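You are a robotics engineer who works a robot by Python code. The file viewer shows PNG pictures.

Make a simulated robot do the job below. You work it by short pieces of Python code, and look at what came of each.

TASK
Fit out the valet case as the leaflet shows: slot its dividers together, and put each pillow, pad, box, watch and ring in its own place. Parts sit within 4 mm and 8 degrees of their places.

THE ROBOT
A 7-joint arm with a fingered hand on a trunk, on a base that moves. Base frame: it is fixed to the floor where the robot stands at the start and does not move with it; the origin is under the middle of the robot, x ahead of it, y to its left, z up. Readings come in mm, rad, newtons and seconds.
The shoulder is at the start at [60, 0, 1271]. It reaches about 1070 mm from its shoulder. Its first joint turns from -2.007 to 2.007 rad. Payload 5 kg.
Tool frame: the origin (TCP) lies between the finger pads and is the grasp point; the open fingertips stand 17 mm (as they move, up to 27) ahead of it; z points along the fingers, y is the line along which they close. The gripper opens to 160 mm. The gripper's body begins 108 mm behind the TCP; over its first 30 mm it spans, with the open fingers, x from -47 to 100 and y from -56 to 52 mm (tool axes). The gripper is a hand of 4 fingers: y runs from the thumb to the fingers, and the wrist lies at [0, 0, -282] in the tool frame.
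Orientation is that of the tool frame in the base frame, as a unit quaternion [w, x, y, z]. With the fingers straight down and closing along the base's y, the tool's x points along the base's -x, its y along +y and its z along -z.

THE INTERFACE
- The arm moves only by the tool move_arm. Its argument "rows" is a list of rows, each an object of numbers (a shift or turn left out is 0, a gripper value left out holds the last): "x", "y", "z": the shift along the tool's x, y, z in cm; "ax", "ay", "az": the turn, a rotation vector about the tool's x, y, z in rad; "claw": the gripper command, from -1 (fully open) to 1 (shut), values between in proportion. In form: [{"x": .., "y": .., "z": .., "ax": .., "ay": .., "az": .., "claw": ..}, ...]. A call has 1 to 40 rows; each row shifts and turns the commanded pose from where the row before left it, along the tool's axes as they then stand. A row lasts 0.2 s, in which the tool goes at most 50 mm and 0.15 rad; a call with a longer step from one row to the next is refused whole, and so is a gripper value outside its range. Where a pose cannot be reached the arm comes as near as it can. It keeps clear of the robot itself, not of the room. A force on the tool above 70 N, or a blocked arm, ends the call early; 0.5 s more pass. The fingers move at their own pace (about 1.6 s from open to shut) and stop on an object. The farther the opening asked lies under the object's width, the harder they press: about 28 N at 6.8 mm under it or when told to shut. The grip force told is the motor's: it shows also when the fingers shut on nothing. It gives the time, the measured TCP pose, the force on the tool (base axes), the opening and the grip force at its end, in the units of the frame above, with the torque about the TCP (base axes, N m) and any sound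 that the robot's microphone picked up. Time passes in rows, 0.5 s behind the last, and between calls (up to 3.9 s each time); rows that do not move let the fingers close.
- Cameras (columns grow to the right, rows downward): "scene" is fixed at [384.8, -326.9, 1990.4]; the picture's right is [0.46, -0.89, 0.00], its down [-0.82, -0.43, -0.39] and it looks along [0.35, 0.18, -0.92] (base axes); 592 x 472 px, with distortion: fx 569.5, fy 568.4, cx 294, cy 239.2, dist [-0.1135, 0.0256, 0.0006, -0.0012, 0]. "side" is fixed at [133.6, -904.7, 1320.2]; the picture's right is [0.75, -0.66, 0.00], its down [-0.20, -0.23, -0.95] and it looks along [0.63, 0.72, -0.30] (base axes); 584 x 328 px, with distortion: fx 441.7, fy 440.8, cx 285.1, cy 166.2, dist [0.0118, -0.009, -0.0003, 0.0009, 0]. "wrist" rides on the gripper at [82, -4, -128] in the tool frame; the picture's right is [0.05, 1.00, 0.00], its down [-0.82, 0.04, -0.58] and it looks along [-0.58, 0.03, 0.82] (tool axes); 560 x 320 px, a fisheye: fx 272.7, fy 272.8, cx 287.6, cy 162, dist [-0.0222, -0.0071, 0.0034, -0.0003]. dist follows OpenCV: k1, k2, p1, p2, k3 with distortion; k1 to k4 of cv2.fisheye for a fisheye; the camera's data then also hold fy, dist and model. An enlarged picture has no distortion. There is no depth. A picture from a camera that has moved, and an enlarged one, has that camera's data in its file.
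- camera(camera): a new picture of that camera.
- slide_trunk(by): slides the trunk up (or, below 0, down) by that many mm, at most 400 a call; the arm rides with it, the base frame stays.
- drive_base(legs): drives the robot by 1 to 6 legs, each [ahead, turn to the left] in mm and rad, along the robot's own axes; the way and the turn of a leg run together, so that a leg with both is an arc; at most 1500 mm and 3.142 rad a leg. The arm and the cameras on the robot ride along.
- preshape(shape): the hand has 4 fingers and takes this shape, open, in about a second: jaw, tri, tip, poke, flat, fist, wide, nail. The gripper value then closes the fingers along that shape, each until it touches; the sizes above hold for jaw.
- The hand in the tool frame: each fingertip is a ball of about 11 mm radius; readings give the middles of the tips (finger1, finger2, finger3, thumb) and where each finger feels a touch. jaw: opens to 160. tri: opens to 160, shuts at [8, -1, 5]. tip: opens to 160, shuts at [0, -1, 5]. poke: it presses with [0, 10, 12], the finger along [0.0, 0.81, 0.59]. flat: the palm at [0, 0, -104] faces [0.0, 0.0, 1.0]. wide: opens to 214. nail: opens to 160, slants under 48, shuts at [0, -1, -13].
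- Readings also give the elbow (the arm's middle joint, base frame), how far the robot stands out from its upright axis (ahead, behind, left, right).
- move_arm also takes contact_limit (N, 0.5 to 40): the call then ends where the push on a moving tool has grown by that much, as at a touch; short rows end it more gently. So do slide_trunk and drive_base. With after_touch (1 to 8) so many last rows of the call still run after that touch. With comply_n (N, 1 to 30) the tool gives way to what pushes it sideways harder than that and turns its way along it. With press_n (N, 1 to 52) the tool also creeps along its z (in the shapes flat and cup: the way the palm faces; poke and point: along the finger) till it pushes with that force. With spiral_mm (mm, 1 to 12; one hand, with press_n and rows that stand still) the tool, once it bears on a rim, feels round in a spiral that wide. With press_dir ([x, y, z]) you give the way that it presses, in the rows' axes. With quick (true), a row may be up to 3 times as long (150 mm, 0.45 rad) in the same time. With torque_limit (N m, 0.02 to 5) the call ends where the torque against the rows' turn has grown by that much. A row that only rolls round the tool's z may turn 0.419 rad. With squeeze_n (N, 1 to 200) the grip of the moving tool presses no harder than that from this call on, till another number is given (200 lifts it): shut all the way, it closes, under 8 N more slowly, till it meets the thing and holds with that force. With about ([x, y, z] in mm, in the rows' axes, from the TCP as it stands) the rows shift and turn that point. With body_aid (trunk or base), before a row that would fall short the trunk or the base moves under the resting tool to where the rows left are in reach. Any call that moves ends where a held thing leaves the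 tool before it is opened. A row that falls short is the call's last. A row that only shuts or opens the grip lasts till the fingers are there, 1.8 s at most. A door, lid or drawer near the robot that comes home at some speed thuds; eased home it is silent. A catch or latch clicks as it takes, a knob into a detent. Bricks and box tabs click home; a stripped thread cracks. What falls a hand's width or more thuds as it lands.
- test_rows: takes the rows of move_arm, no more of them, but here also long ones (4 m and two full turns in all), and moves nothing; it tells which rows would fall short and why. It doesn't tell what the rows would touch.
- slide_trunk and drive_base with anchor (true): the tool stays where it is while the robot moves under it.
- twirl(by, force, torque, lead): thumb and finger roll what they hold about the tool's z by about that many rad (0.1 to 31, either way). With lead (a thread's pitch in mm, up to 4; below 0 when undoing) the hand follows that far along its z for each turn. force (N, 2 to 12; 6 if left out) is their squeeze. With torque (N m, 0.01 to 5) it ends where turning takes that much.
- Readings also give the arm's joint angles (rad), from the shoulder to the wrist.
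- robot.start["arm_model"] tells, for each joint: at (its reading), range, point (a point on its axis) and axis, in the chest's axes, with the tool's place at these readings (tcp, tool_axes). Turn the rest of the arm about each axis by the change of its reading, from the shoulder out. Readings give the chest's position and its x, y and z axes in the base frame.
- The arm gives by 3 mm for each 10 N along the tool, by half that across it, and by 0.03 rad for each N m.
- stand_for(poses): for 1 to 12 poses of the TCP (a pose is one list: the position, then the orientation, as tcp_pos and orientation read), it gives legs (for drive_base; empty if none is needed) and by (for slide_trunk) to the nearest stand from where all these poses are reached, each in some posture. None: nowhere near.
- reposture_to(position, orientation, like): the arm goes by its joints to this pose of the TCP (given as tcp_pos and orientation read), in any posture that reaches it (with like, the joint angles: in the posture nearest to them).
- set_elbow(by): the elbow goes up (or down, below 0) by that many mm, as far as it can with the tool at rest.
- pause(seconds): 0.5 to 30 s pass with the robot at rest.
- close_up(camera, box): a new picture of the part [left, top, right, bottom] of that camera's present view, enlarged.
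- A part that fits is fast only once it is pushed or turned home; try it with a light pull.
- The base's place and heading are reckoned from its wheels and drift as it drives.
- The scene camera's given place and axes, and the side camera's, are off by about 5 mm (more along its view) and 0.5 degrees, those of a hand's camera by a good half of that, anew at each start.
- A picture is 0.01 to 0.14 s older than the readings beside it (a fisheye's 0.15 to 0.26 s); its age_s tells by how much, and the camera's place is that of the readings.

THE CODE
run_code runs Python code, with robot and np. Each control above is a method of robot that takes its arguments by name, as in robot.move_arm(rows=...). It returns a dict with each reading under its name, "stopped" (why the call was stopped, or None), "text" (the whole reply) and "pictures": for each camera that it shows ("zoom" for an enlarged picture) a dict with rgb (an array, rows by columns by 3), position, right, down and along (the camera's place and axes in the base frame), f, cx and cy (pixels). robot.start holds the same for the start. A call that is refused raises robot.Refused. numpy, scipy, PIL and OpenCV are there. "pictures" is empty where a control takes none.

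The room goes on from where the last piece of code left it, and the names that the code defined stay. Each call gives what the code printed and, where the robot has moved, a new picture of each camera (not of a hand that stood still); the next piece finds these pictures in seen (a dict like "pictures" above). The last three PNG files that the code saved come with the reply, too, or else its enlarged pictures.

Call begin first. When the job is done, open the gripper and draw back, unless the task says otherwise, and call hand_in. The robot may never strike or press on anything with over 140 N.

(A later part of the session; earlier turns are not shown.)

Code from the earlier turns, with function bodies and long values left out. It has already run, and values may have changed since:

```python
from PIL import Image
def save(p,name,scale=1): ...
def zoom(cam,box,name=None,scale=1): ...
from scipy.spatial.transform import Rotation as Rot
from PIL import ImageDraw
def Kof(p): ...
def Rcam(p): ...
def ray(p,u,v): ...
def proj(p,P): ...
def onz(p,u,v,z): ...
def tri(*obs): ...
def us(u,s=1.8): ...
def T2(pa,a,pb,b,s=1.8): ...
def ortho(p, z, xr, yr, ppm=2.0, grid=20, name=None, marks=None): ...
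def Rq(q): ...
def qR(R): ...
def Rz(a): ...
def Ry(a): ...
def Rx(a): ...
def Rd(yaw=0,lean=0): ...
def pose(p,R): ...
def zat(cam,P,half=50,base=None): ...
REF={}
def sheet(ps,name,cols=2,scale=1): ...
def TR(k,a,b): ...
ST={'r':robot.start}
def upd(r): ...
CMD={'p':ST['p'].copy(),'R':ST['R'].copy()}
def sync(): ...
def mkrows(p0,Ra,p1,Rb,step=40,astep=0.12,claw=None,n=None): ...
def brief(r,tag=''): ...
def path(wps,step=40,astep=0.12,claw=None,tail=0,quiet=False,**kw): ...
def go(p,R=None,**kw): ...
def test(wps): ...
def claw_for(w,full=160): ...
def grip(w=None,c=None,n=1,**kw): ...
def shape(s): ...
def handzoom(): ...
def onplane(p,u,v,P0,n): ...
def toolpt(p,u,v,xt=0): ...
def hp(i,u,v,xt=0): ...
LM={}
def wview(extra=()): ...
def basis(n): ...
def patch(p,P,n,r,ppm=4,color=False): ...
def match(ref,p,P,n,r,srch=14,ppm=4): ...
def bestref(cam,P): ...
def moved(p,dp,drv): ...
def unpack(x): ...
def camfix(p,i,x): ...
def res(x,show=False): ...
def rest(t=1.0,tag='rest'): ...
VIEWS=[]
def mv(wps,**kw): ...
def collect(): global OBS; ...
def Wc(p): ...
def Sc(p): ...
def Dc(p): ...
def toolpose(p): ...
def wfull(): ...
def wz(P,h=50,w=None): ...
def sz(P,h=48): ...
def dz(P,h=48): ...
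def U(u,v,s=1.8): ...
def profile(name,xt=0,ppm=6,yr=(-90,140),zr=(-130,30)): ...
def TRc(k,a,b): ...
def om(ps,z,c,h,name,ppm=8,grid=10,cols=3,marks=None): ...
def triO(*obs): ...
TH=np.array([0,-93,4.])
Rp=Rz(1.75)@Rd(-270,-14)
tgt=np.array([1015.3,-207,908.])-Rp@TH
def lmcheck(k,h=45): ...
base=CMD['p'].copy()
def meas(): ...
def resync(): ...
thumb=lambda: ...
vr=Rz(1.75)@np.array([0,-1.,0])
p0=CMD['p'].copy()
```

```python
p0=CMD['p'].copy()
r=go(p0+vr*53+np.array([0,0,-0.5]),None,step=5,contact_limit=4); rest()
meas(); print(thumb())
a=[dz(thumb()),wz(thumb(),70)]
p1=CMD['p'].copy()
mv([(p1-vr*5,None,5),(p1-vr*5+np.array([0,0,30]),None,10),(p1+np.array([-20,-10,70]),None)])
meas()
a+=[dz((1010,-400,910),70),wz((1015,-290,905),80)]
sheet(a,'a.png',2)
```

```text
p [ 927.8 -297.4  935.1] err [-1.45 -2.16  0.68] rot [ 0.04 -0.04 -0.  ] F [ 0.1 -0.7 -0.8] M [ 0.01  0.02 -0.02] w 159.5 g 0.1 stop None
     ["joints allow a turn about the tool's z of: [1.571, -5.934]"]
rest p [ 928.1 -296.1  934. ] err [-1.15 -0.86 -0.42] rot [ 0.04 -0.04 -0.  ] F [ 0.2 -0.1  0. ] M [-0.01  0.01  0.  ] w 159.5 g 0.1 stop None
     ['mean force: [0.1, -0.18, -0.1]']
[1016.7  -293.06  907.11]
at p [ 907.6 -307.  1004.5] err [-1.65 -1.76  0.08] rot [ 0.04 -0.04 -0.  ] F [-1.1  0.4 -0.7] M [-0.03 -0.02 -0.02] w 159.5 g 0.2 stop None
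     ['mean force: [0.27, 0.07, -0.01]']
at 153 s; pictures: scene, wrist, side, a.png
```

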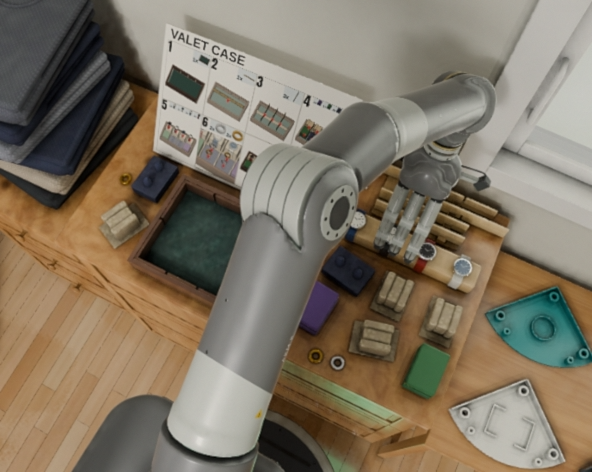

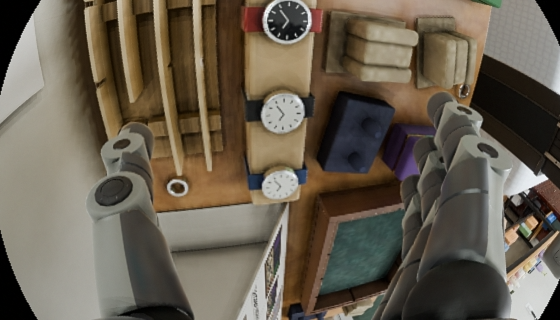

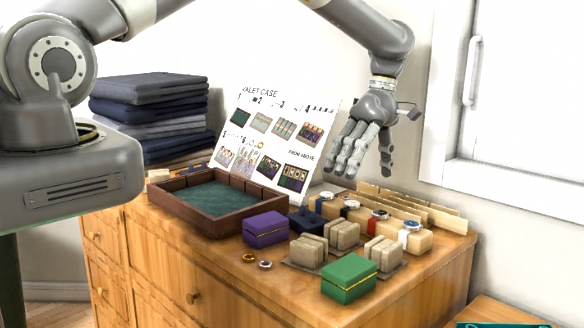

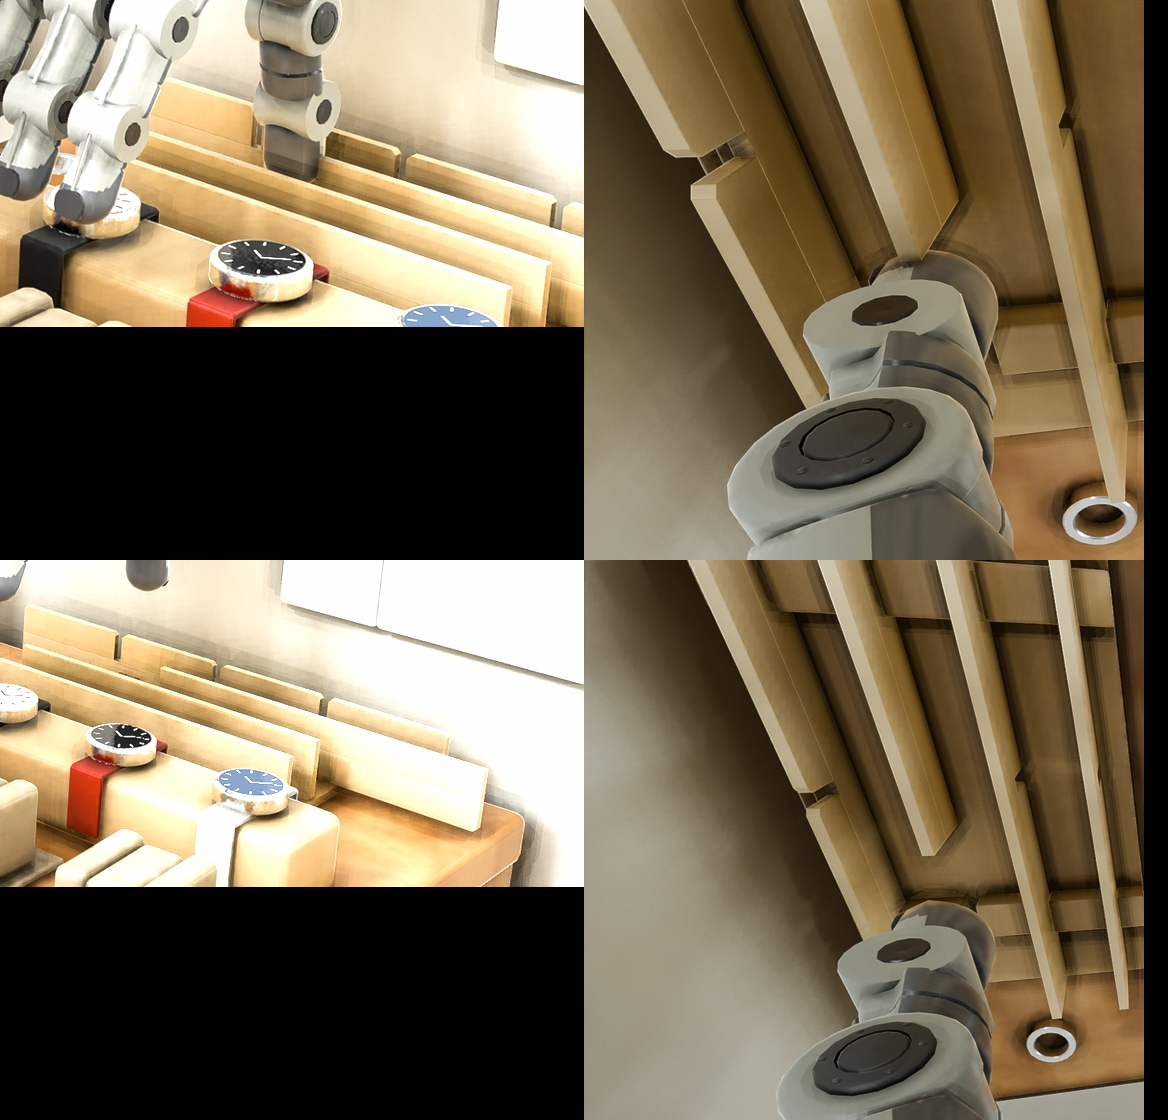

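```python
mv([((880,-320,1040),Rd(-250)),((880,-320,1040),Rd(-170)),((900,-300,1030),Rd(-88.25))],claw=claw_for(14))
Rg=Rz(1.75)@Rd(-90,19.5)
mv([((1020,-287,960),Rg)]); resync()
mv([((1041,-287,945),Rg,10)]); resync()
print(ST['r']['fingertips'],ST['r']['joint angles'])
a=wz((1046,-290,914),70); b=wz((1046,-230,914),60)
sheet([a,b,dz((1046,-290,950),60)],'a.png',2)
o=om([a,b],914,(1035,-270),60,'b.png',4.5,10,2)
```

```text
at p [ 899.1 -299.9 1030.9] err [-0.9  0.1  0.9] rot [ 0.   -0.16  0.19] F [-0.1 -0.3  0.2] M [0.   0.01 0.  ] w 14.2 g 0.1 stop None
     ['mean force: [0.21, 0.0, -0.06]']
at p [1018.7 -283.7  960.8] err [-1.3  3.3  0.8] rot [ 0.   -0.05  0.14] F [-0.5 -0.1 -0.1] M [-0.01  0.01 -0.03] w 14.2 g 0.1 stop None
     ['mean force: [0.19, -0.24, 0.04]']
resync [1018.44 -284.54  961.56] e [-1.56  2.46  1.56] [-0.03  0.01  0.08]
at p [1040.8 -287.7  944.7] err [-0.2 -0.7 -0.3] rot [ 0.   -0.05  0.14] F [ 0.1 -0.1  0. ] M [-0.01  0.01 -0.01] w 14.2 g 0.2 stop None
     ['mean force: [-0.06, 0.03, 0.05]']
resync [1041.03 -287.63  944.01] e [ 0.03 -0.63 -0.99] [ 0.04 -0.04  0.15]
[[29.2, 18.1, 7.0], [-0.3, 17.7, 6.7], [-30.2, 17.2, 6.4], [-0.5, -19.7, 4.5]] [0.201, 1.005, 0.23, 1.33, -0.45, 0.576, -0.059]
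at 164 s; pictures: scene, wrist, side, a.png, b.png
```

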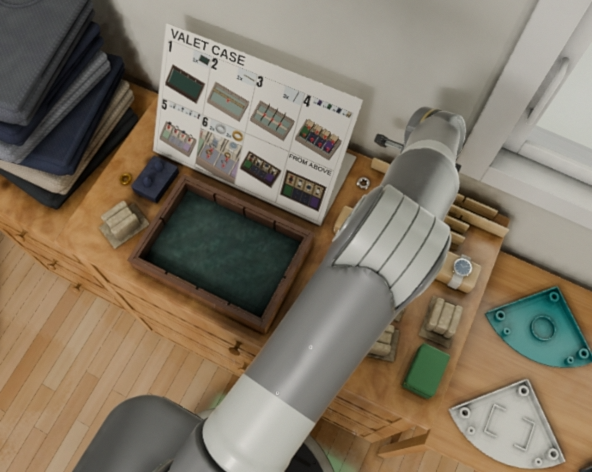

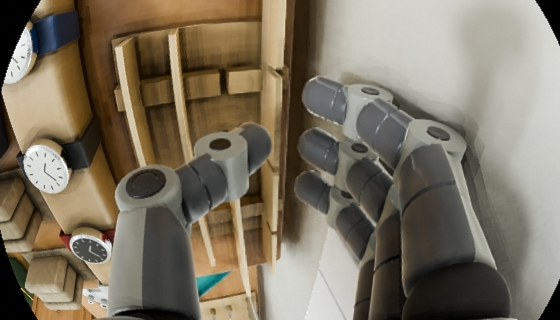

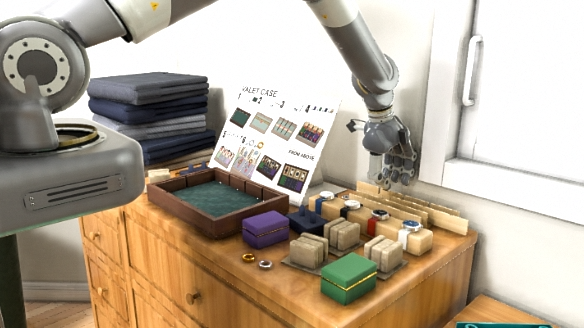

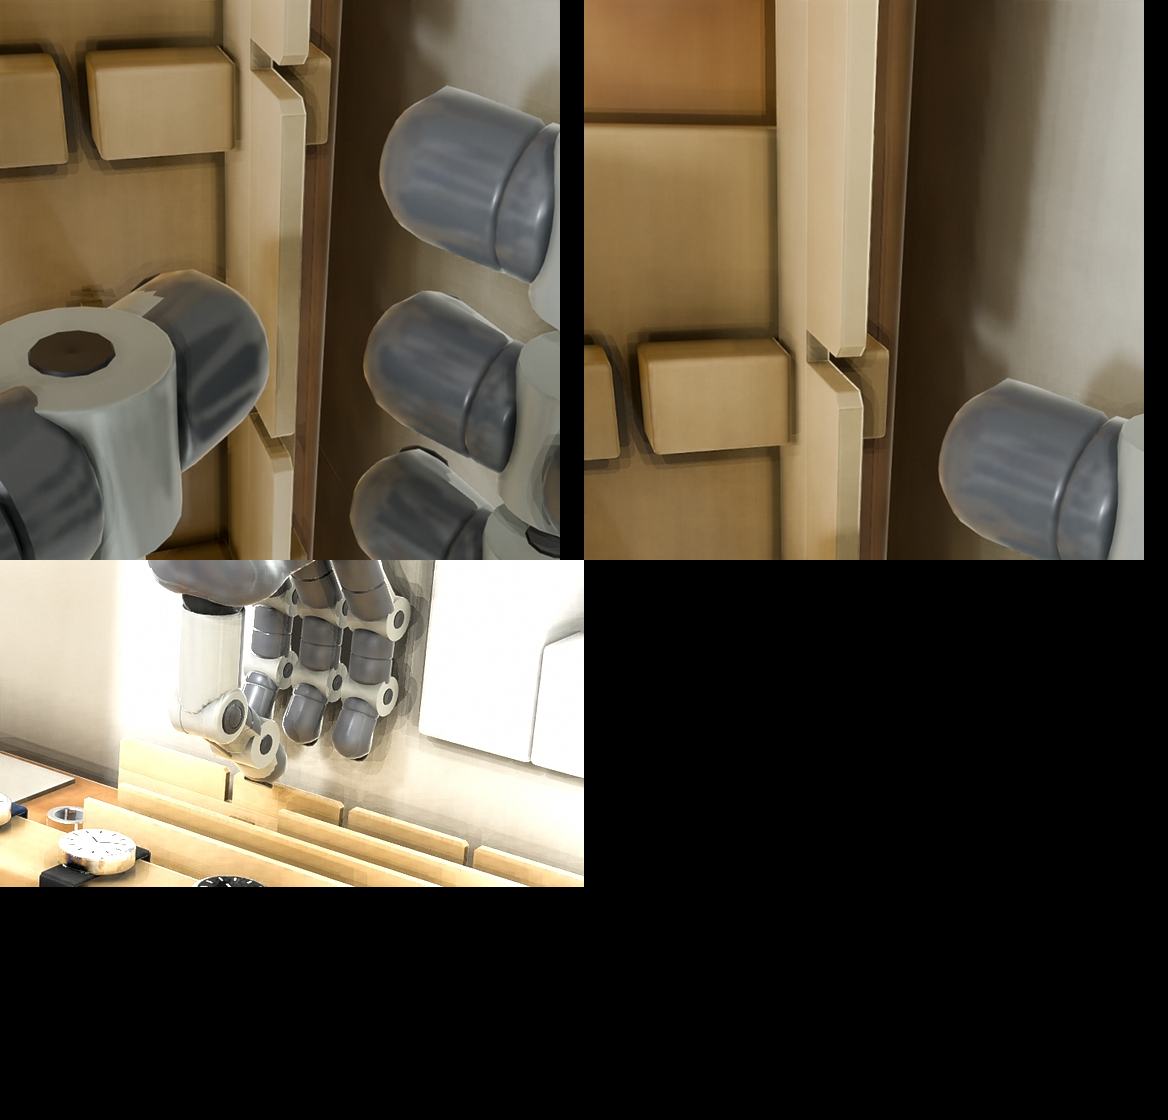

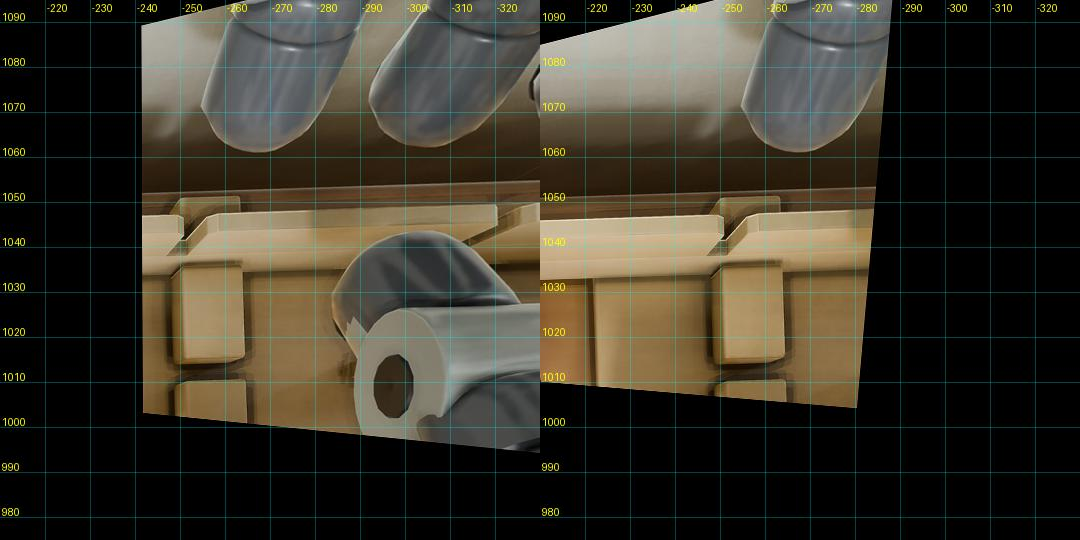

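```python
r=path([((1043,-287,932),Rg,4),((1043,-287,909),Rg,3)],contact_limit=2.5); rest(); resync()
print(ST['r']['text'])
a=wz((1046,-290,905),75)
sheet([a,dz((1046,-290,930),50)],'a.png',2)
```

```text
p [1042.7 -287.5  937.7] err [-0.3 -0.5 28.7] rot [ 0.   -0.05  0.14] F [-0.7 -0.5  0. ] M [ 0.01 -0.08  0.01] w 14.1 g 0.0 stop stopped in row 4: the force on the tool changed by as much as was asked; the commanded pose now lies on the row's line, as far along as the tool got
     ['touch: [-, [0.3, 65.0, -45.4], -, -]', "joints allow a turn about the tool's z of: [4.014, -3.316]", "stopped in row 4: the force on the tool changed by as much as was asked; the commanded pose now lies on the row's line, as far along as the tool got"]
rest p [1042.8 -287.5  937.8] err [0.1 0.  0.1] rot [0. 0. 0.] F [-1.  -0.4  0. ] M [-0.02 -0.05 -0.02] w 13.4 g 0.1 stop None
     ['mean force: [-0.8, -0.19, 0.34]', 'touch: [-, -, [-30.0, 65.3, -45.1], -]']
resync [1042.43 -287.88  937.21] e [-0.27 -0.38 -0.49] [-0.04 -0.03 -0.05]
clock: 166.4
tcp_pos: [1042.8, -287.5, 937.8]
orientation: [0.118, 0.685, 0.708, 0.122]
wrist_force: [-1.0, -0.4, 0.0]
mean force: [-0.8, -0.19, 0.34]
moment: [-0.02, -0.05, -0.02]
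width: 13.4
grasp_force: 0.1
shape: jaw
fingertips: [[29.2, 18.1, 7.0], [0.2, 17.0, 6.6], [-30.2, 17.2, 6.4], [-0.5, -19.7, 4.5]]
touch: [-, -, [-30.0, 65.3, -45.1], -]
joint angles: [0.199, 1.019, 0.229, 1.323, -0.449, 0.565, -0.058]
elbow: [630.5, -309.5, 1437.0]
trunk travel left (down, up): [-879.0, 111.0]
robot x, y, heading: [231.6, -242.8, -0.017]
stands out: [867.0, 302.0, 345.0, 345.0]
chest position: [229.1, -240.2, 1269.7]
chest axes: [[0.9999, -0.0143, 0.0], [0.0143, 0.9999, 0.0], [0.0, 0.0, 1.0]]
at 166 s; pictures: scene, wrist, side, a.png
```

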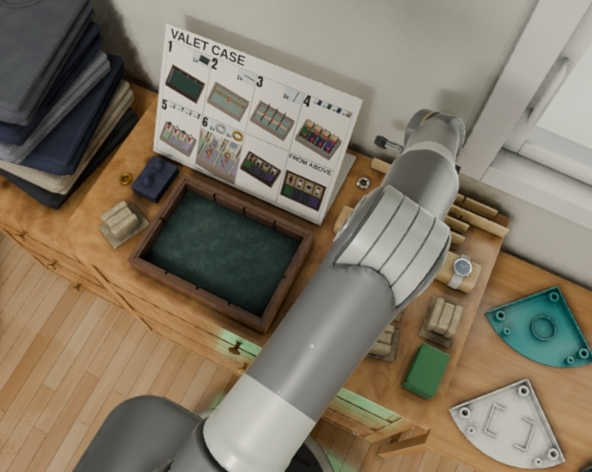

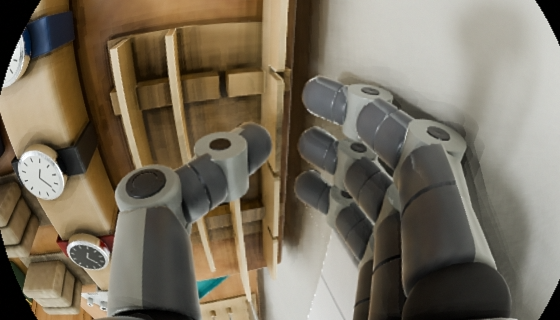

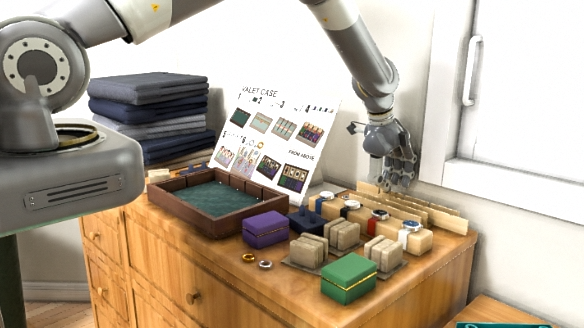

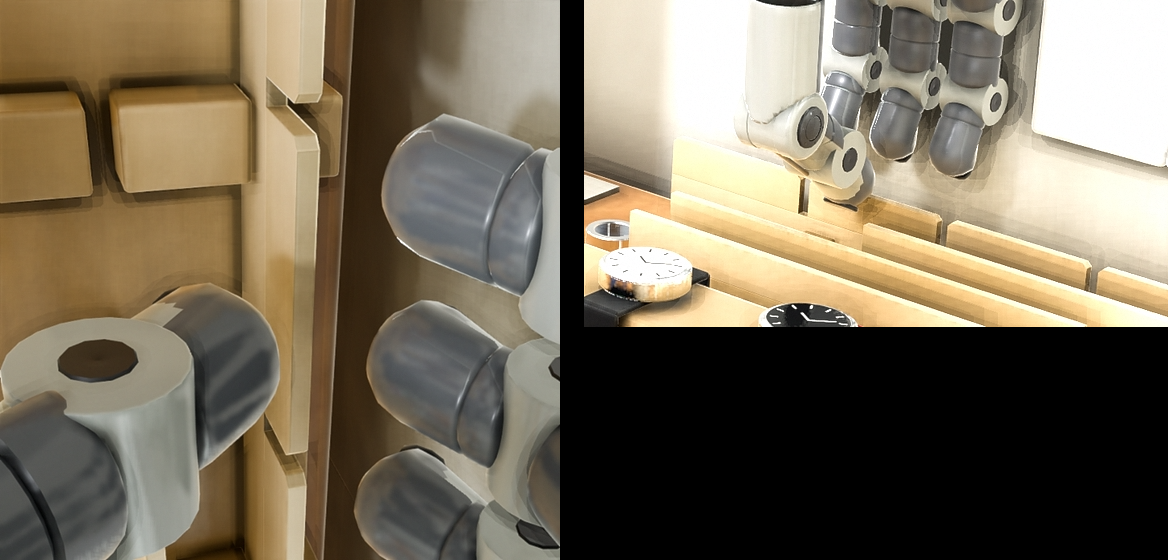

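```python
Rg=Rz(1.75)@Rd(-90,21.7)
mv([((1041,-287,938),Rg,4)]); resync()
r=path([((1042.3,-287,925),Rg,3),((1042.3,-287,909),Rg,3)],contact_limit=2.5); rest(); resync()
print(ST['r']['fingertips'])
a=wz((1046,-290,905),75)
sheet([a,dz((1046,-290,930),50)],'a.png',2)
```

```text
at p [1040.9 -287.   938.3] err [-0.1  0.   0.3] rot [-0.18  0.25 -0.38] F [ 0.  -0.8 -0.7] M [ 0.01 -0.01  0.01] w 13.4 g 0.0 stop None
     ['mean force: [-0.07, -0.07, -0.09]']
resync [1041.31 -287.8   938.18] e [ 0.31 -0.8   0.18] [-0.1   0.21 -0.27]
 p [1042.8 -286.8  909.7] err [0.5 0.2 0.7] rot [ 0.3  -0.06 -0.29] F [0.2 0.  0.8] M [0.01 0.06 0.01] w 13.4 g 0.0 stop stopped in row 11: the force on the tool changed by as much as was asked; the commanded pose now lies on the row's line, as far along as the tool got
     ['touch: [-, -, -, [-0.5, -53.2, -22.7]]', "joints allow a turn about the tool's z of: [4.189, -3.316]", "stopped in row 11: the force on the tool changed by as much as was asked; the commanded pose now lies on the row's line, as far along as the tool got"]
rest p [1042.8 -286.9  909.8] err [ 0.  -0.1  0.1] rot [0. 0. 0.] F [0.9 0.3 0.8] M [-0.02  0.02 -0.02] w 14.0 g 0.0 stop None
     ['mean force: [1.1, 0.31, 0.63]', 'touch: [-, -, -, [-0.4, -52.7, -22.9]]']
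resync [1042.58 -286.91  909.93] e [-0.22 -0.11  0.23] [-0.07 -0.02  0.08]
[[29.2, 18.1, 7.0], [0.2, 17.0, 6.6], [-30.2, 17.2, 6.4], [0.2, -20.4, 4.0]]
at 172 s; pictures: scene, wrist, side, a.png
```

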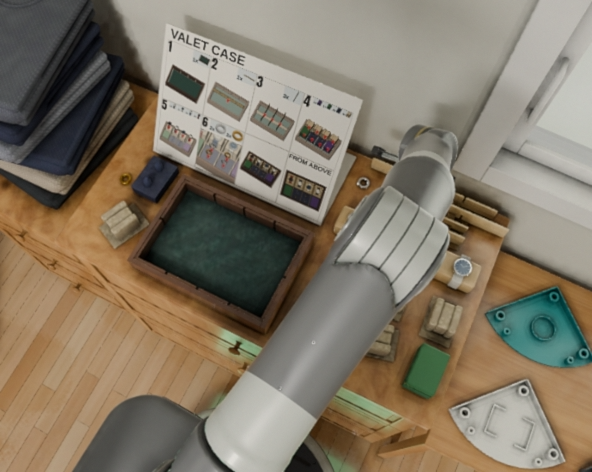

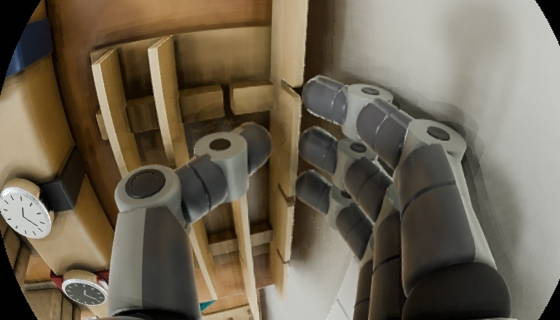

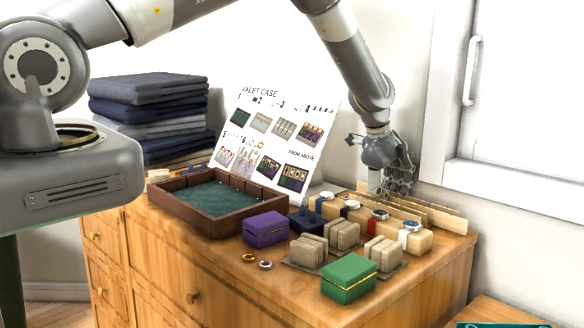

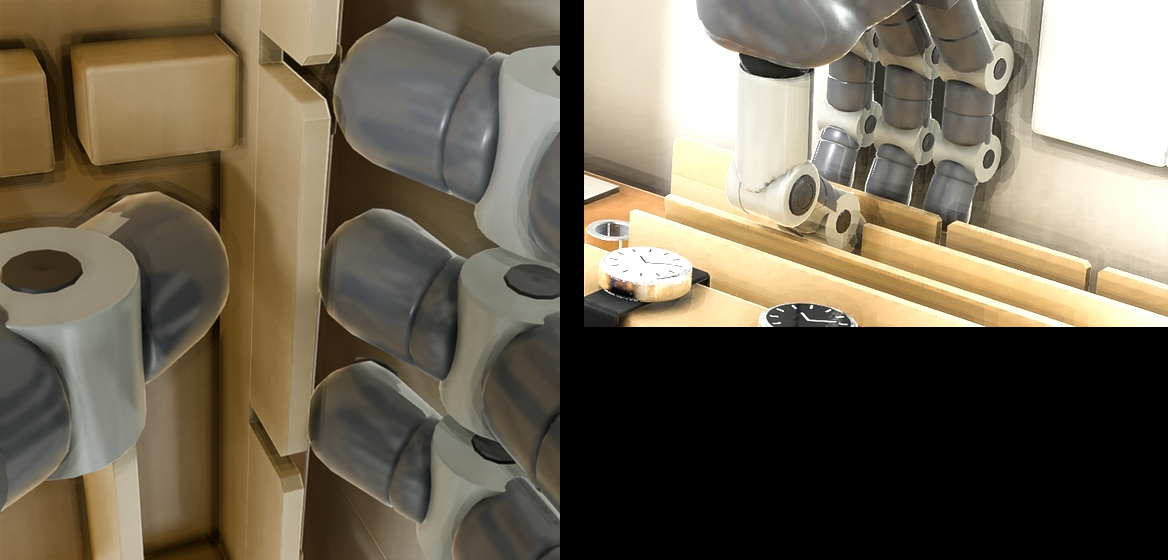

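```python
r=go(CMD['p']+np.array([1.6,0,0]),Rg,step=1,quiet=True)
r=grip(8,n=2,squeeze_n=6); print(r['fingertips'])
r=grip(3,n=4,squeeze_n=6); print(r['fingertips'])
rest(); meas()
a=wz((1046,-290,905),75)
sheet([a,dz((1020,-290,910),60)],'a.png',2)
```

```text
grip p [1044.5 -287.9  909.7] err [ 0.32 -0.99 -0.23] rot [0.13 0.02 0.17] F [-0.7  0.   0.8] M [ 0.03 -0.06 -0.03] w 8.9 g 0.0 stop None
     ['mean force: [-0.05, -0.11, -0.18]', "joints allow a turn about the tool's z of: [4.189, -3.316]"]
[[29.0, 15.4, 6.8], [0.0, 14.2, 5.9], [-28.8, 15.5, 6.6], [-0.7, -16.6, 3.7]]
grip p [1044.3 -287.9  909.6] err [ 0.12 -0.99 -0.33] rot [0.13 0.02 0.17] F [-1.1  0.2  0.3] M [ 0.04 -0.03  0.  ] w 1.7 g 5.6 stop None
     ['mean force: [-0.29, -0.08, 0.22]', 'touch: [[29.8, 0.9, 4.6], [0.1, 0.9, 3.9], [-29.8, 0.9, 3.9], [-0.5, -4.0, 6.5]]', "joints allow a turn about the tool's z of: [4.189, -3.316]"]
[[30.1, 9.5, 6.0], [0.2, 10.5, 5.6], [-29.6, 10.2, 6.6], [0.2, -13.8, 4.4]]
rest p [1044.4 -287.9  909.6] err [ 0.22 -0.99 -0.33] rot [0.13 0.02 0.17] F [-0.3 -0.1  1.2] M [ 0.01  0.   -0.04] w 1.7 g 5.7 stop None
     ['mean force: [-0.53, 0.14, -0.01]', 'touch: [[29.8, 1.5, 3.9], [0.2, 0.9, 4.4], [-30.2, 1.0, 4.0], [-0.5, -4.5, 5.9]]']
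at 177 s; pictures: scene, wrist, side, a.png
```

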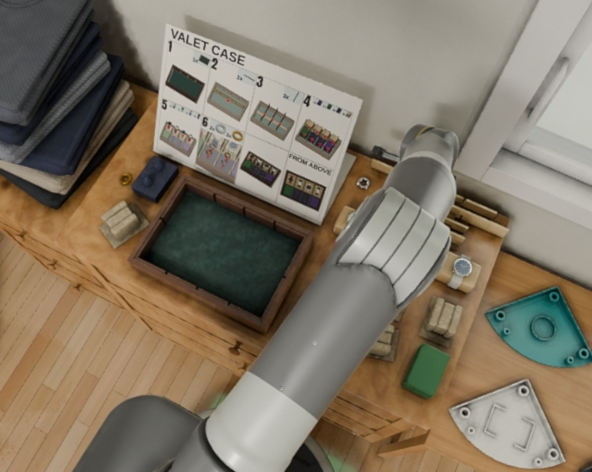

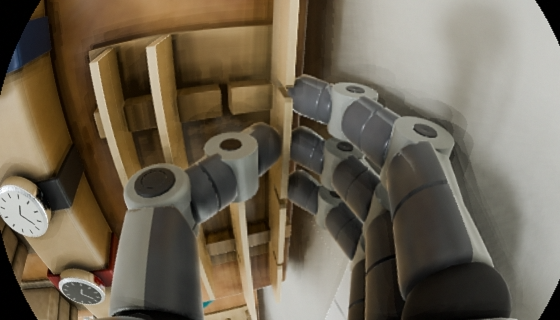

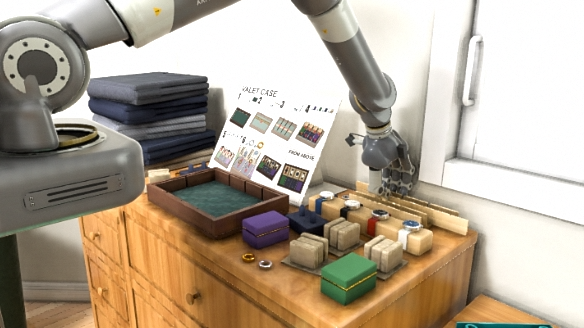

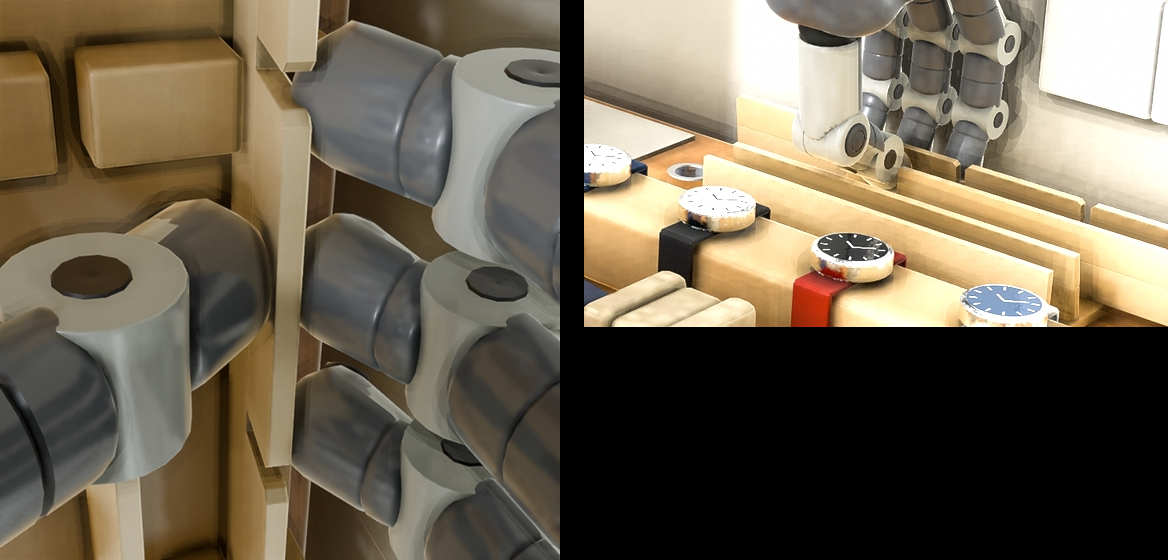

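```python
up=np.array([-np.sin(np.radians(9)),0,np.cos(np.radians(9))])
p0=CMD['p'].copy()
r=go(p0+up*8,None,step=2,contact_limit=5); rest(); meas()
print(ST['r']['fingertips'])
a=wz((1046,-290,905),75)
sheet([a,dz((1020,-320,910),70)],'a.png',2)
```

```text
p [1043.9 -287.4  919.1] err [ 0.97 -0.49  1.27] rot [0.13 0.02 0.17] F [ 0.1  0.3 -0.6] M [ 0.    0.01 -0.01] w 1.7 g 6.3 stop None
     ['touch: [[30.1, 0.7, 3.8], [0.2, 1.3, 3.4], [-30.4, 1.6, 4.8], [0.0, -2.9, 5.3]]', "joints allow a turn about the tool's z of: [4.189, -3.316]"]
rest p [1044.1 -287.4  919.3] err [ 1.17 -0.49  1.47] rot [0.13 0.02 0.17] F [-0.3  1.1  0.9] M [0.03 0.03 0.  ] w 1.7 g 5.7 stop None
     ['mean force: [-0.18, 0.17, -0.43]', 'touch: [[31.1, 0.3, 4.2], [-0.3, 0.2, 4.1], [-29.6, 1.5, 3.6], [0.2, -3.1, 5.9]]']
[[30.1, 9.5, 6.0], [0.2, 10.5, 5.6], [-29.6, 10.2, 6.6], [0.2, -13.8, 4.4]]
at 179 s; pictures: scene, wrist, side, a.png
```

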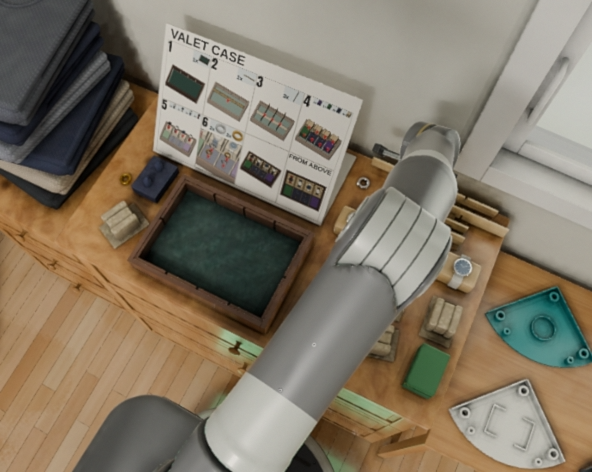

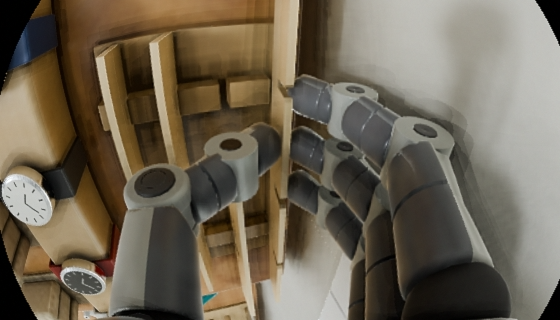

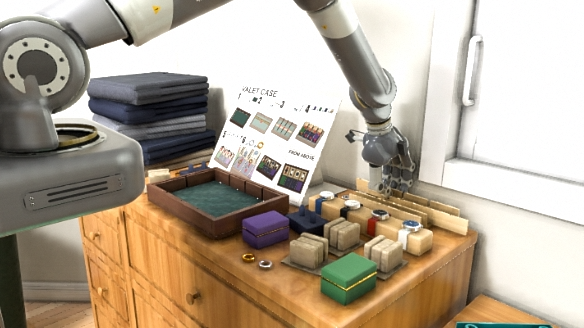

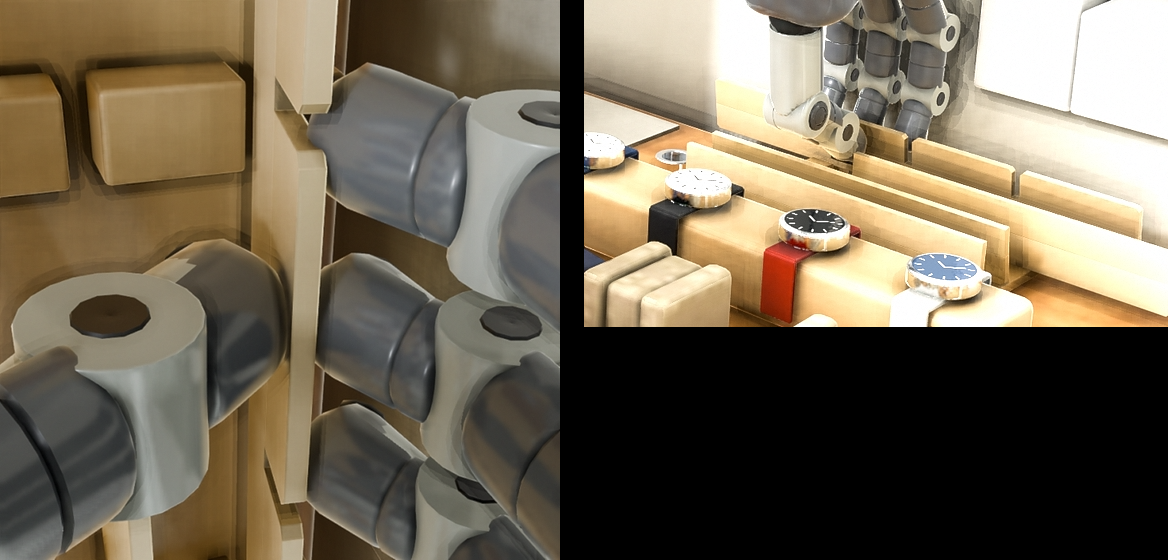

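```python
p0=CMD['p'].copy()
r=path([(p0+up*14,None,3),(p0+up*14+np.array([-3,0,30]),None,6),(p0+np.array([-40,0,75]),None,10)],contact_limit=5); rest()
r=grip(c=1,n=4,squeeze_n=16); print(r['fingertips'])
rest(); meas()
a=wz(ST['mp'],75)
sheet([a,dz(ST['mp']+np.array([0,-40,0]),80)],'a.png',2)
```

```text
p [1002.2 -287.7  992.6] err [-0.73 -0.79 -0.23] rot [0.13 0.02 0.17] F [ 0.6 -0.7 -0.5] M [-0.02  0.02  0.02] w 1.6 g 5.9 stop None
     ['touch: [[29.9, 0.6, 3.6], [0.3, 1.4, 5.1], [-30.7, 1.2, 4.0], [-0.4, -2.9, 5.9]]', "joints allow a turn about the tool's z of: [4.189, -3.316]"]
rest p [1002.  -287.5  993. ] err [-0.93 -0.59  0.17] rot [0.13 0.02 0.17] F [-0.5  0.  -0.6] M [0.02 0.03 0.  ] w 1.6 g 6.1 stop None
     ['mean force: [-0.08, -0.21, -0.5]', 'touch: [[30.7, 1.7, 3.9], [0.3, 0.9, 4.7], [-29.8, 1.1, 5.1], [-0.4, -3.7, 6.3]]']
grip p [1002.  -287.5  993. ] err [-0.93 -0.59  0.17] rot [0.13 0.02 0.17] F [-0.1  0.4 -0.7] M [-0.01  0.01 -0.02] w 0.4 g 16.1 stop None
     ['mean force: [-0.16, 0.07, -0.21]', 'touch: [[29.0, 1.0, 4.8], [-0.3, 1.2, 4.4], [-29.4, 2.2, 4.2], [-0.1, -3.6, 4.5]]', "joints allow a turn about the tool's z of: [4.189, -3.316]"]
[[30.1, 9.5, 6.0], [0.1, 10.2, 6.8], [-29.6, 10.2, 6.6], [-0.1, -12.6, 3.1]]
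rest p [1002.  -287.5  993. ] err [-0.93 -0.59  0.17] rot [0.13 0.02 0.17] F [-0.1  0.4  0.7] M [0.04 0.   0.  ] w 0.4 g 16.2 stop None
     ['mean force: [0.14, -0.26, -0.13]', 'touch: [[29.3, 1.6, 5.5], [0.1, 0.7, 4.8], [-30.2, 1.9, 4.5], [-0.2, -3.2, 5.2]]']
at 187 s; pictures: scene, wrist, side, a.png
```

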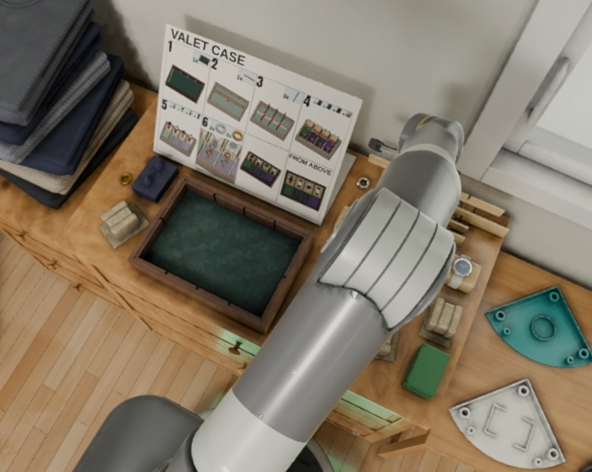

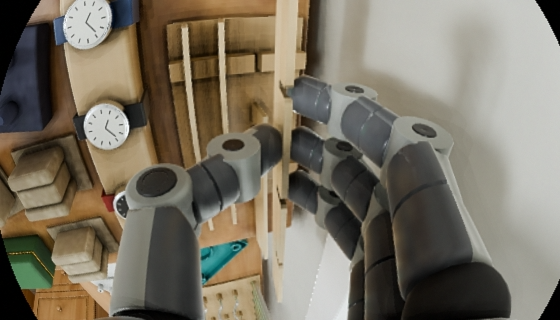

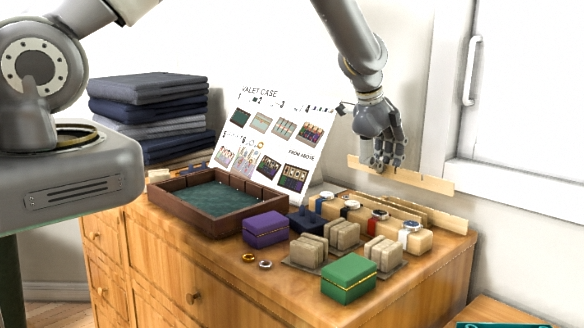

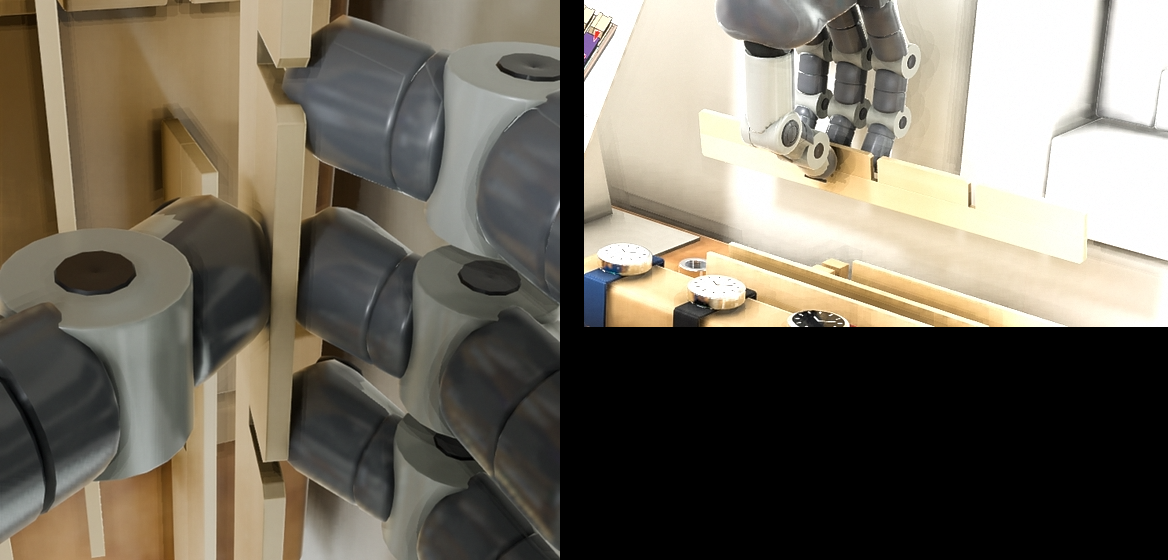

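```python
CC=np.array([704.3,2.4,0]); CY=1.64; uc=Rz(CY)@np.array([1.,0,0]); vc=Rz(CY)@np.array([0,1.,0])
Rg=Rz(CY)@Rd(-90,10)
hov=CC+vc*36+np.array([0,0,975])
mv([((900,-300,1010),None,25),((720,-290,1010),Rg,25),(hov+np.array([0,0,20]),Rg,25),(hov,Rg,10)]); resync()
print(ST['r']['joint angles'])
Lp=CC+vc*143+np.array([0,0,945]); Rp_=CC-vc*143+np.array([0,0,945])
Z=dict(wf=wz(Rp_,45),wn=wz(CC+vc*90+np.array([0,0,955]),70),dl=dz(Lp),dr=dz(Rp_),sl=sz(Lp),sr=sz(Rp_))
sheet([Z['wf'],Z['wn']],'a.png',2); sheet([Z['sl'],Z['sr'],Z['dl'],Z['dr']],'b.png',2)
```

```text
at p [702.9  35.2 975.2] err [-0.37 -3.19  0.2 ] rot [-0.26 -0.14  0.37] F [-0.5 -0.4 -0.1] M [ 0.04 -0.01 -0.03] w 0.5 g 15.8 stop None
     ['mean force: [0.16, 0.19, 0.06]', 'touch: [[30.2, 0.8, 5.0], [-0.2, 1.2, 5.3], [-30.3, 1.7, 4.5], [0.2, -2.8, 5.4]]']
resync [702.87  35.29 975.36] e [-0.4  -3.1   0.36] [-0.2  -0.18  0.32]
[-0.595, 0.55, 0.08, 2.098, -0.515, 0.438, 0.866]
at 194 s; pictures: scene, wrist, side, a.png, b.png
```

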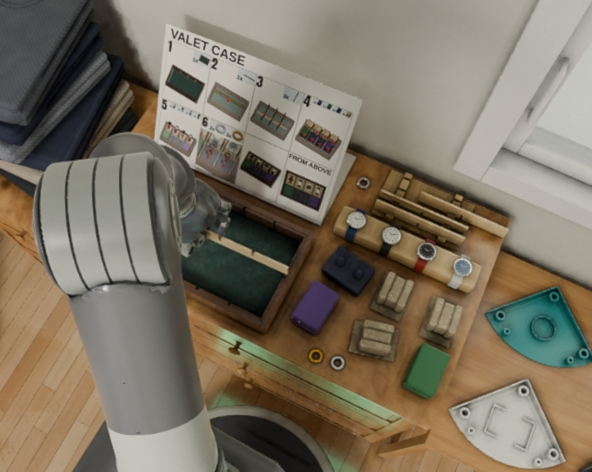

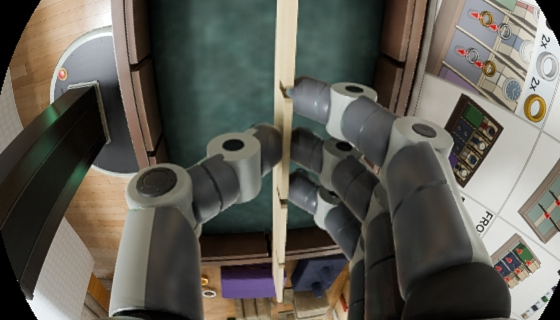

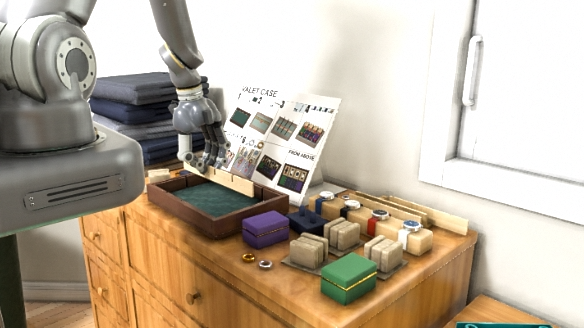

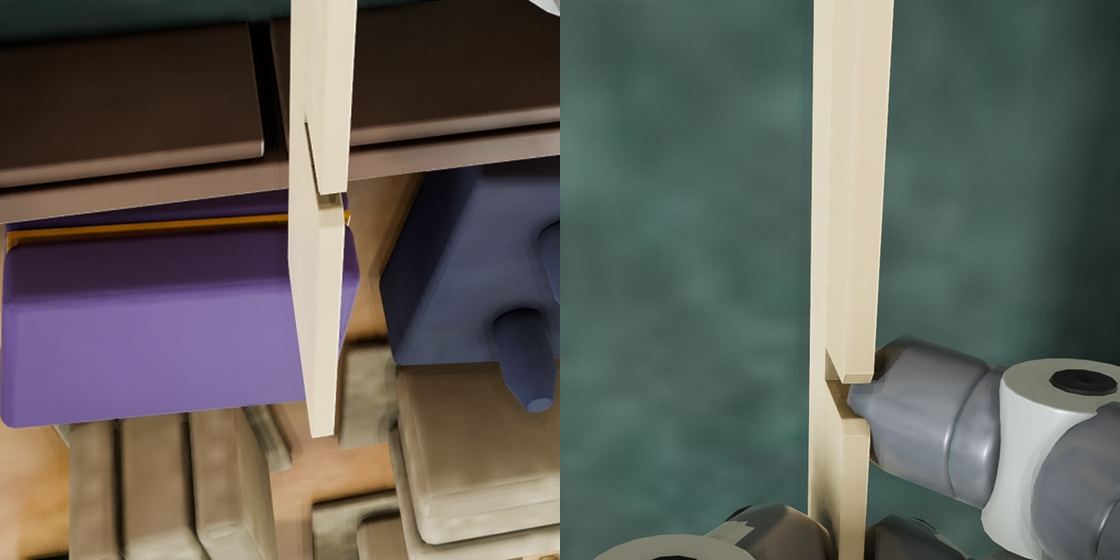

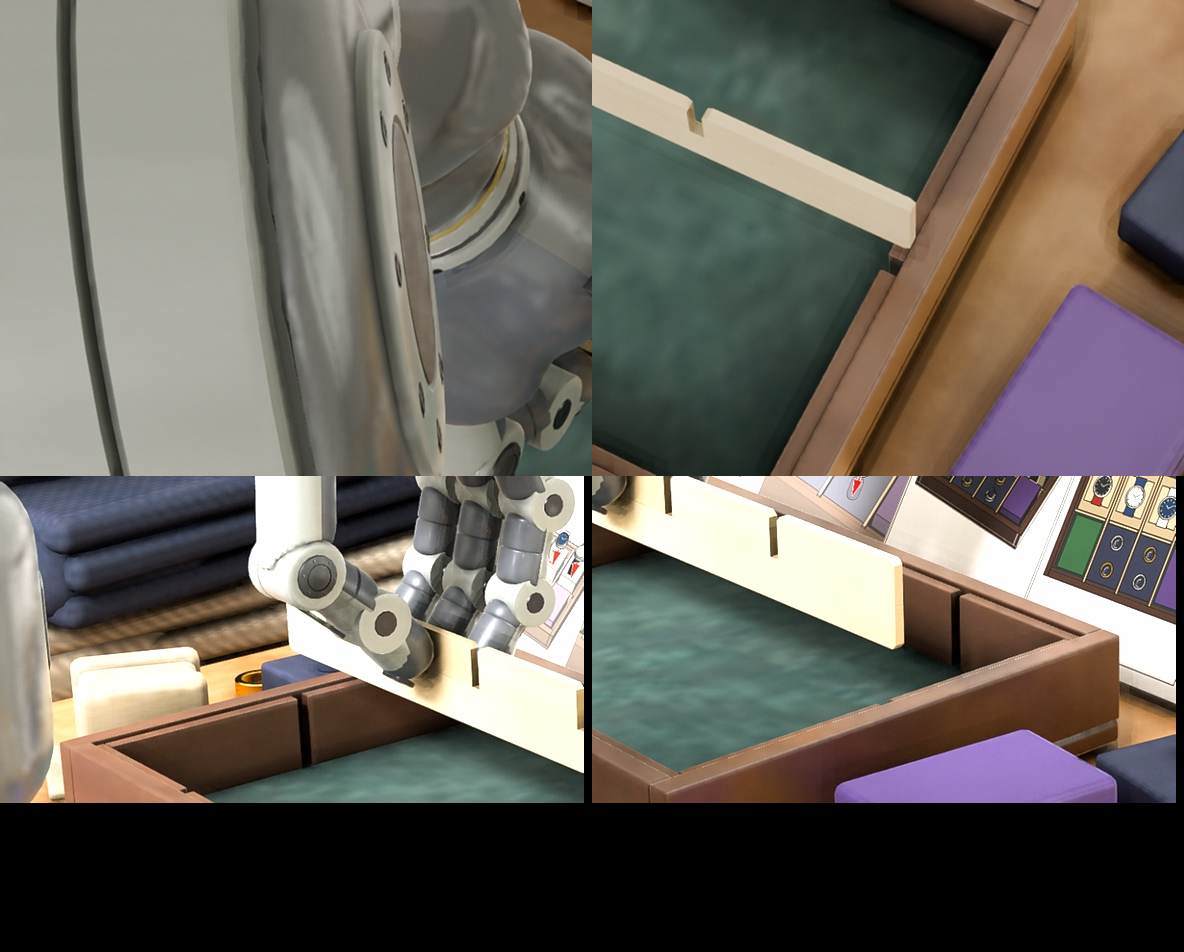

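```python
from scipy.ndimage import map_coordinates, gaussian_filter
def prep(p):
    if '_g' not in p: p['_g']=np.stack([gaussian_filter(np.sqrt(p['rgb'][...,c].astype(np.float32)+8)*10,0.8) for c in range(3)],-1)
    return p['_g']
def snap(p,A,B,s,n=14,thr=1.0):
    g=prep(p); H,W=g.shape[:2]; ts=(np.arange(n)+0.5)/n
    P=A+ts[:,None]*(B-A); uv=proj(p,P); d=proj(p,P+(B-A)*1e-3)-uv; d/=np.linalg.norm(d,axis=1)[:,None]; nr=np.stack([-d[:,1],d[:,0]],1)
    sc=p['f']/np.maximum(((P-p['position'])@Rcam(p)[2]),1)   # px per mm
    out=[]
    for t,q,nn,dd,k in zip(ts,uv,nr,d,sc):
        sp=max(1.5,s*k); o=np.arange(-sp-1,sp+1.01,0.5)
        pts=q+o[:,None]*nn
        if pts.min()<3 or pts[:,0].max()>W-4 or pts[:,1].max()>H-4: continue
        v=np.mean([np.stack([map_coordinates(g[...,c],[pts[:,1]+e*dd[1],pts[:,0]+e*dd[0]],order=1) for c in range(3)],1) for e in(-2,0,2)],0)
        gr=np.linalg.norm(v[2:]-v[:-2],axis=1); i=gr.argmax()
        if gr[i]<thr or i==0 or i==len(gr)-1: continue
        di=0.5*(gr[i-1]-gr[i+1])/(gr[i-1]-2*gr[i]+gr[i+1])
        out.append(ray(dict(p,position=np.zeros(3)),*(q+(o[i+1]+0.5*di)*nn))[1]@Rcam(p).T)
    return np.array(out)   # rays in camera axes
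def edgeres(p,A,B,rays):
    o=np.array(p['position']); D=rays@Rcam(p); n=np.cross(D,B-A); n/=np.linalg.norm(n,axis=1)[:,None]
    return n@(A-o)
def draw(p,segs,scale=1,col=(255,0,0,200)):
    im=Image.fromarray(p['rgb'].astype(np.uint8)); 
    if scale!=1: im=im.resize((int(im.width*scale),int(im.height*scale)),Image.LANCZOS)
    d=ImageDraw.Draw(im,'RGBA')
    for A,B in segs:
        P=np.array(A)+np.linspace(0,1,12)[:,None]*(np.array(B)-np.array(A))
        if ((P-p['position'])@Rcam(p)[2]).min()<5: continue
        uv=(proj(p,P)+0.5)*scale-0.5; d.line([tuple(x) for x in uv],fill=col)
    return np.array(im)
def case_segs(c):
    cx,cy,yaw,zr,zl,zf,ox,oy,ix,iy,sw,pit=c
    T=lambda a,b,z: np.array([cx,cy,0])+Rz(yaw)@np.array([a,b,0])+np.array([0,0,z])
    S={}
    for s,nm in((1,'B'),(-1,'F')):
        S['o'+nm]=(T(s*ox,-oy+3,zr),T(s*ox,oy-3,zr)); S['i'+nm]=(T(s*ix,-iy+3,zl),T(s*ix,iy-3,zl)); S['f'+nm]=(T(s*ix,-iy+3,zf),T(s*ix,iy-3,zf))
        for k in(-1,0,1):
            for e in(-1,1):
                S['v%s%d%+d'%(nm,k+1,e)]=(T(s*ix,k*pit+e*sw/2,zl-3),T(s*ix,k*pit+e*sw/2,zf+3))
                S['t%s%d%+d'%(nm,k+1,e)]=(T(s*(ix+0.7),k*pit+e*sw/2,zl),T(s*(ix+5),k*pit+e*sw/2,zl))
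    for s,nm in((1,'L'),(-1,'R')):
        S['o'+nm]=(T(-ox+3,s*oy,zr),T(ox-3,s*oy,zr)); S['i'+nm]=(T(-ix+3,s*iy,zl),T(ix-3,s*iy,zl)); S['f'+nm]=(T(-ix+3,s*iy,zf),T(ix-3,s*iy,zf))
        for e in(-1,1):
            S['v%s%+d'%(nm,e)]=(T(e*sw/2,s*iy,zl-3),T(e*sw/2,s*iy,zf+3))
            S['t%s%+d'%(nm,e)]=(T(e*sw/2,s*(iy+0.7),zl),T(e*sw/2,s*(iy+5),zl))
    return S
c0=np.array([704.3,2.4,1.64,922.2,920.2,886,110.5,155.6,94.6,139.6,5.3,70.9])
S=list(case_segs(c0).values())
sheet([draw(Wc(VIEWS[1]['z']['caseR']),S),draw(Wc(VIEWS[1]['z']['caseB']),S),draw(Wc(VIEWS[2]['z']['caseL']),S),draw(Wc(VIEWS[3]['z']['caseR']),S)],'a.png',2)
sheet([draw(Sc(REF['caseFR']['scene']),S),draw(Sc(REF['caseBL']['scene']),S),draw(Dc(REF['caseBR']['side']),S),draw(Dc(REF['caseL']['side']),S)],'b.png',2)
```

```text
at 194 s; pictures: a.png, b.png
```

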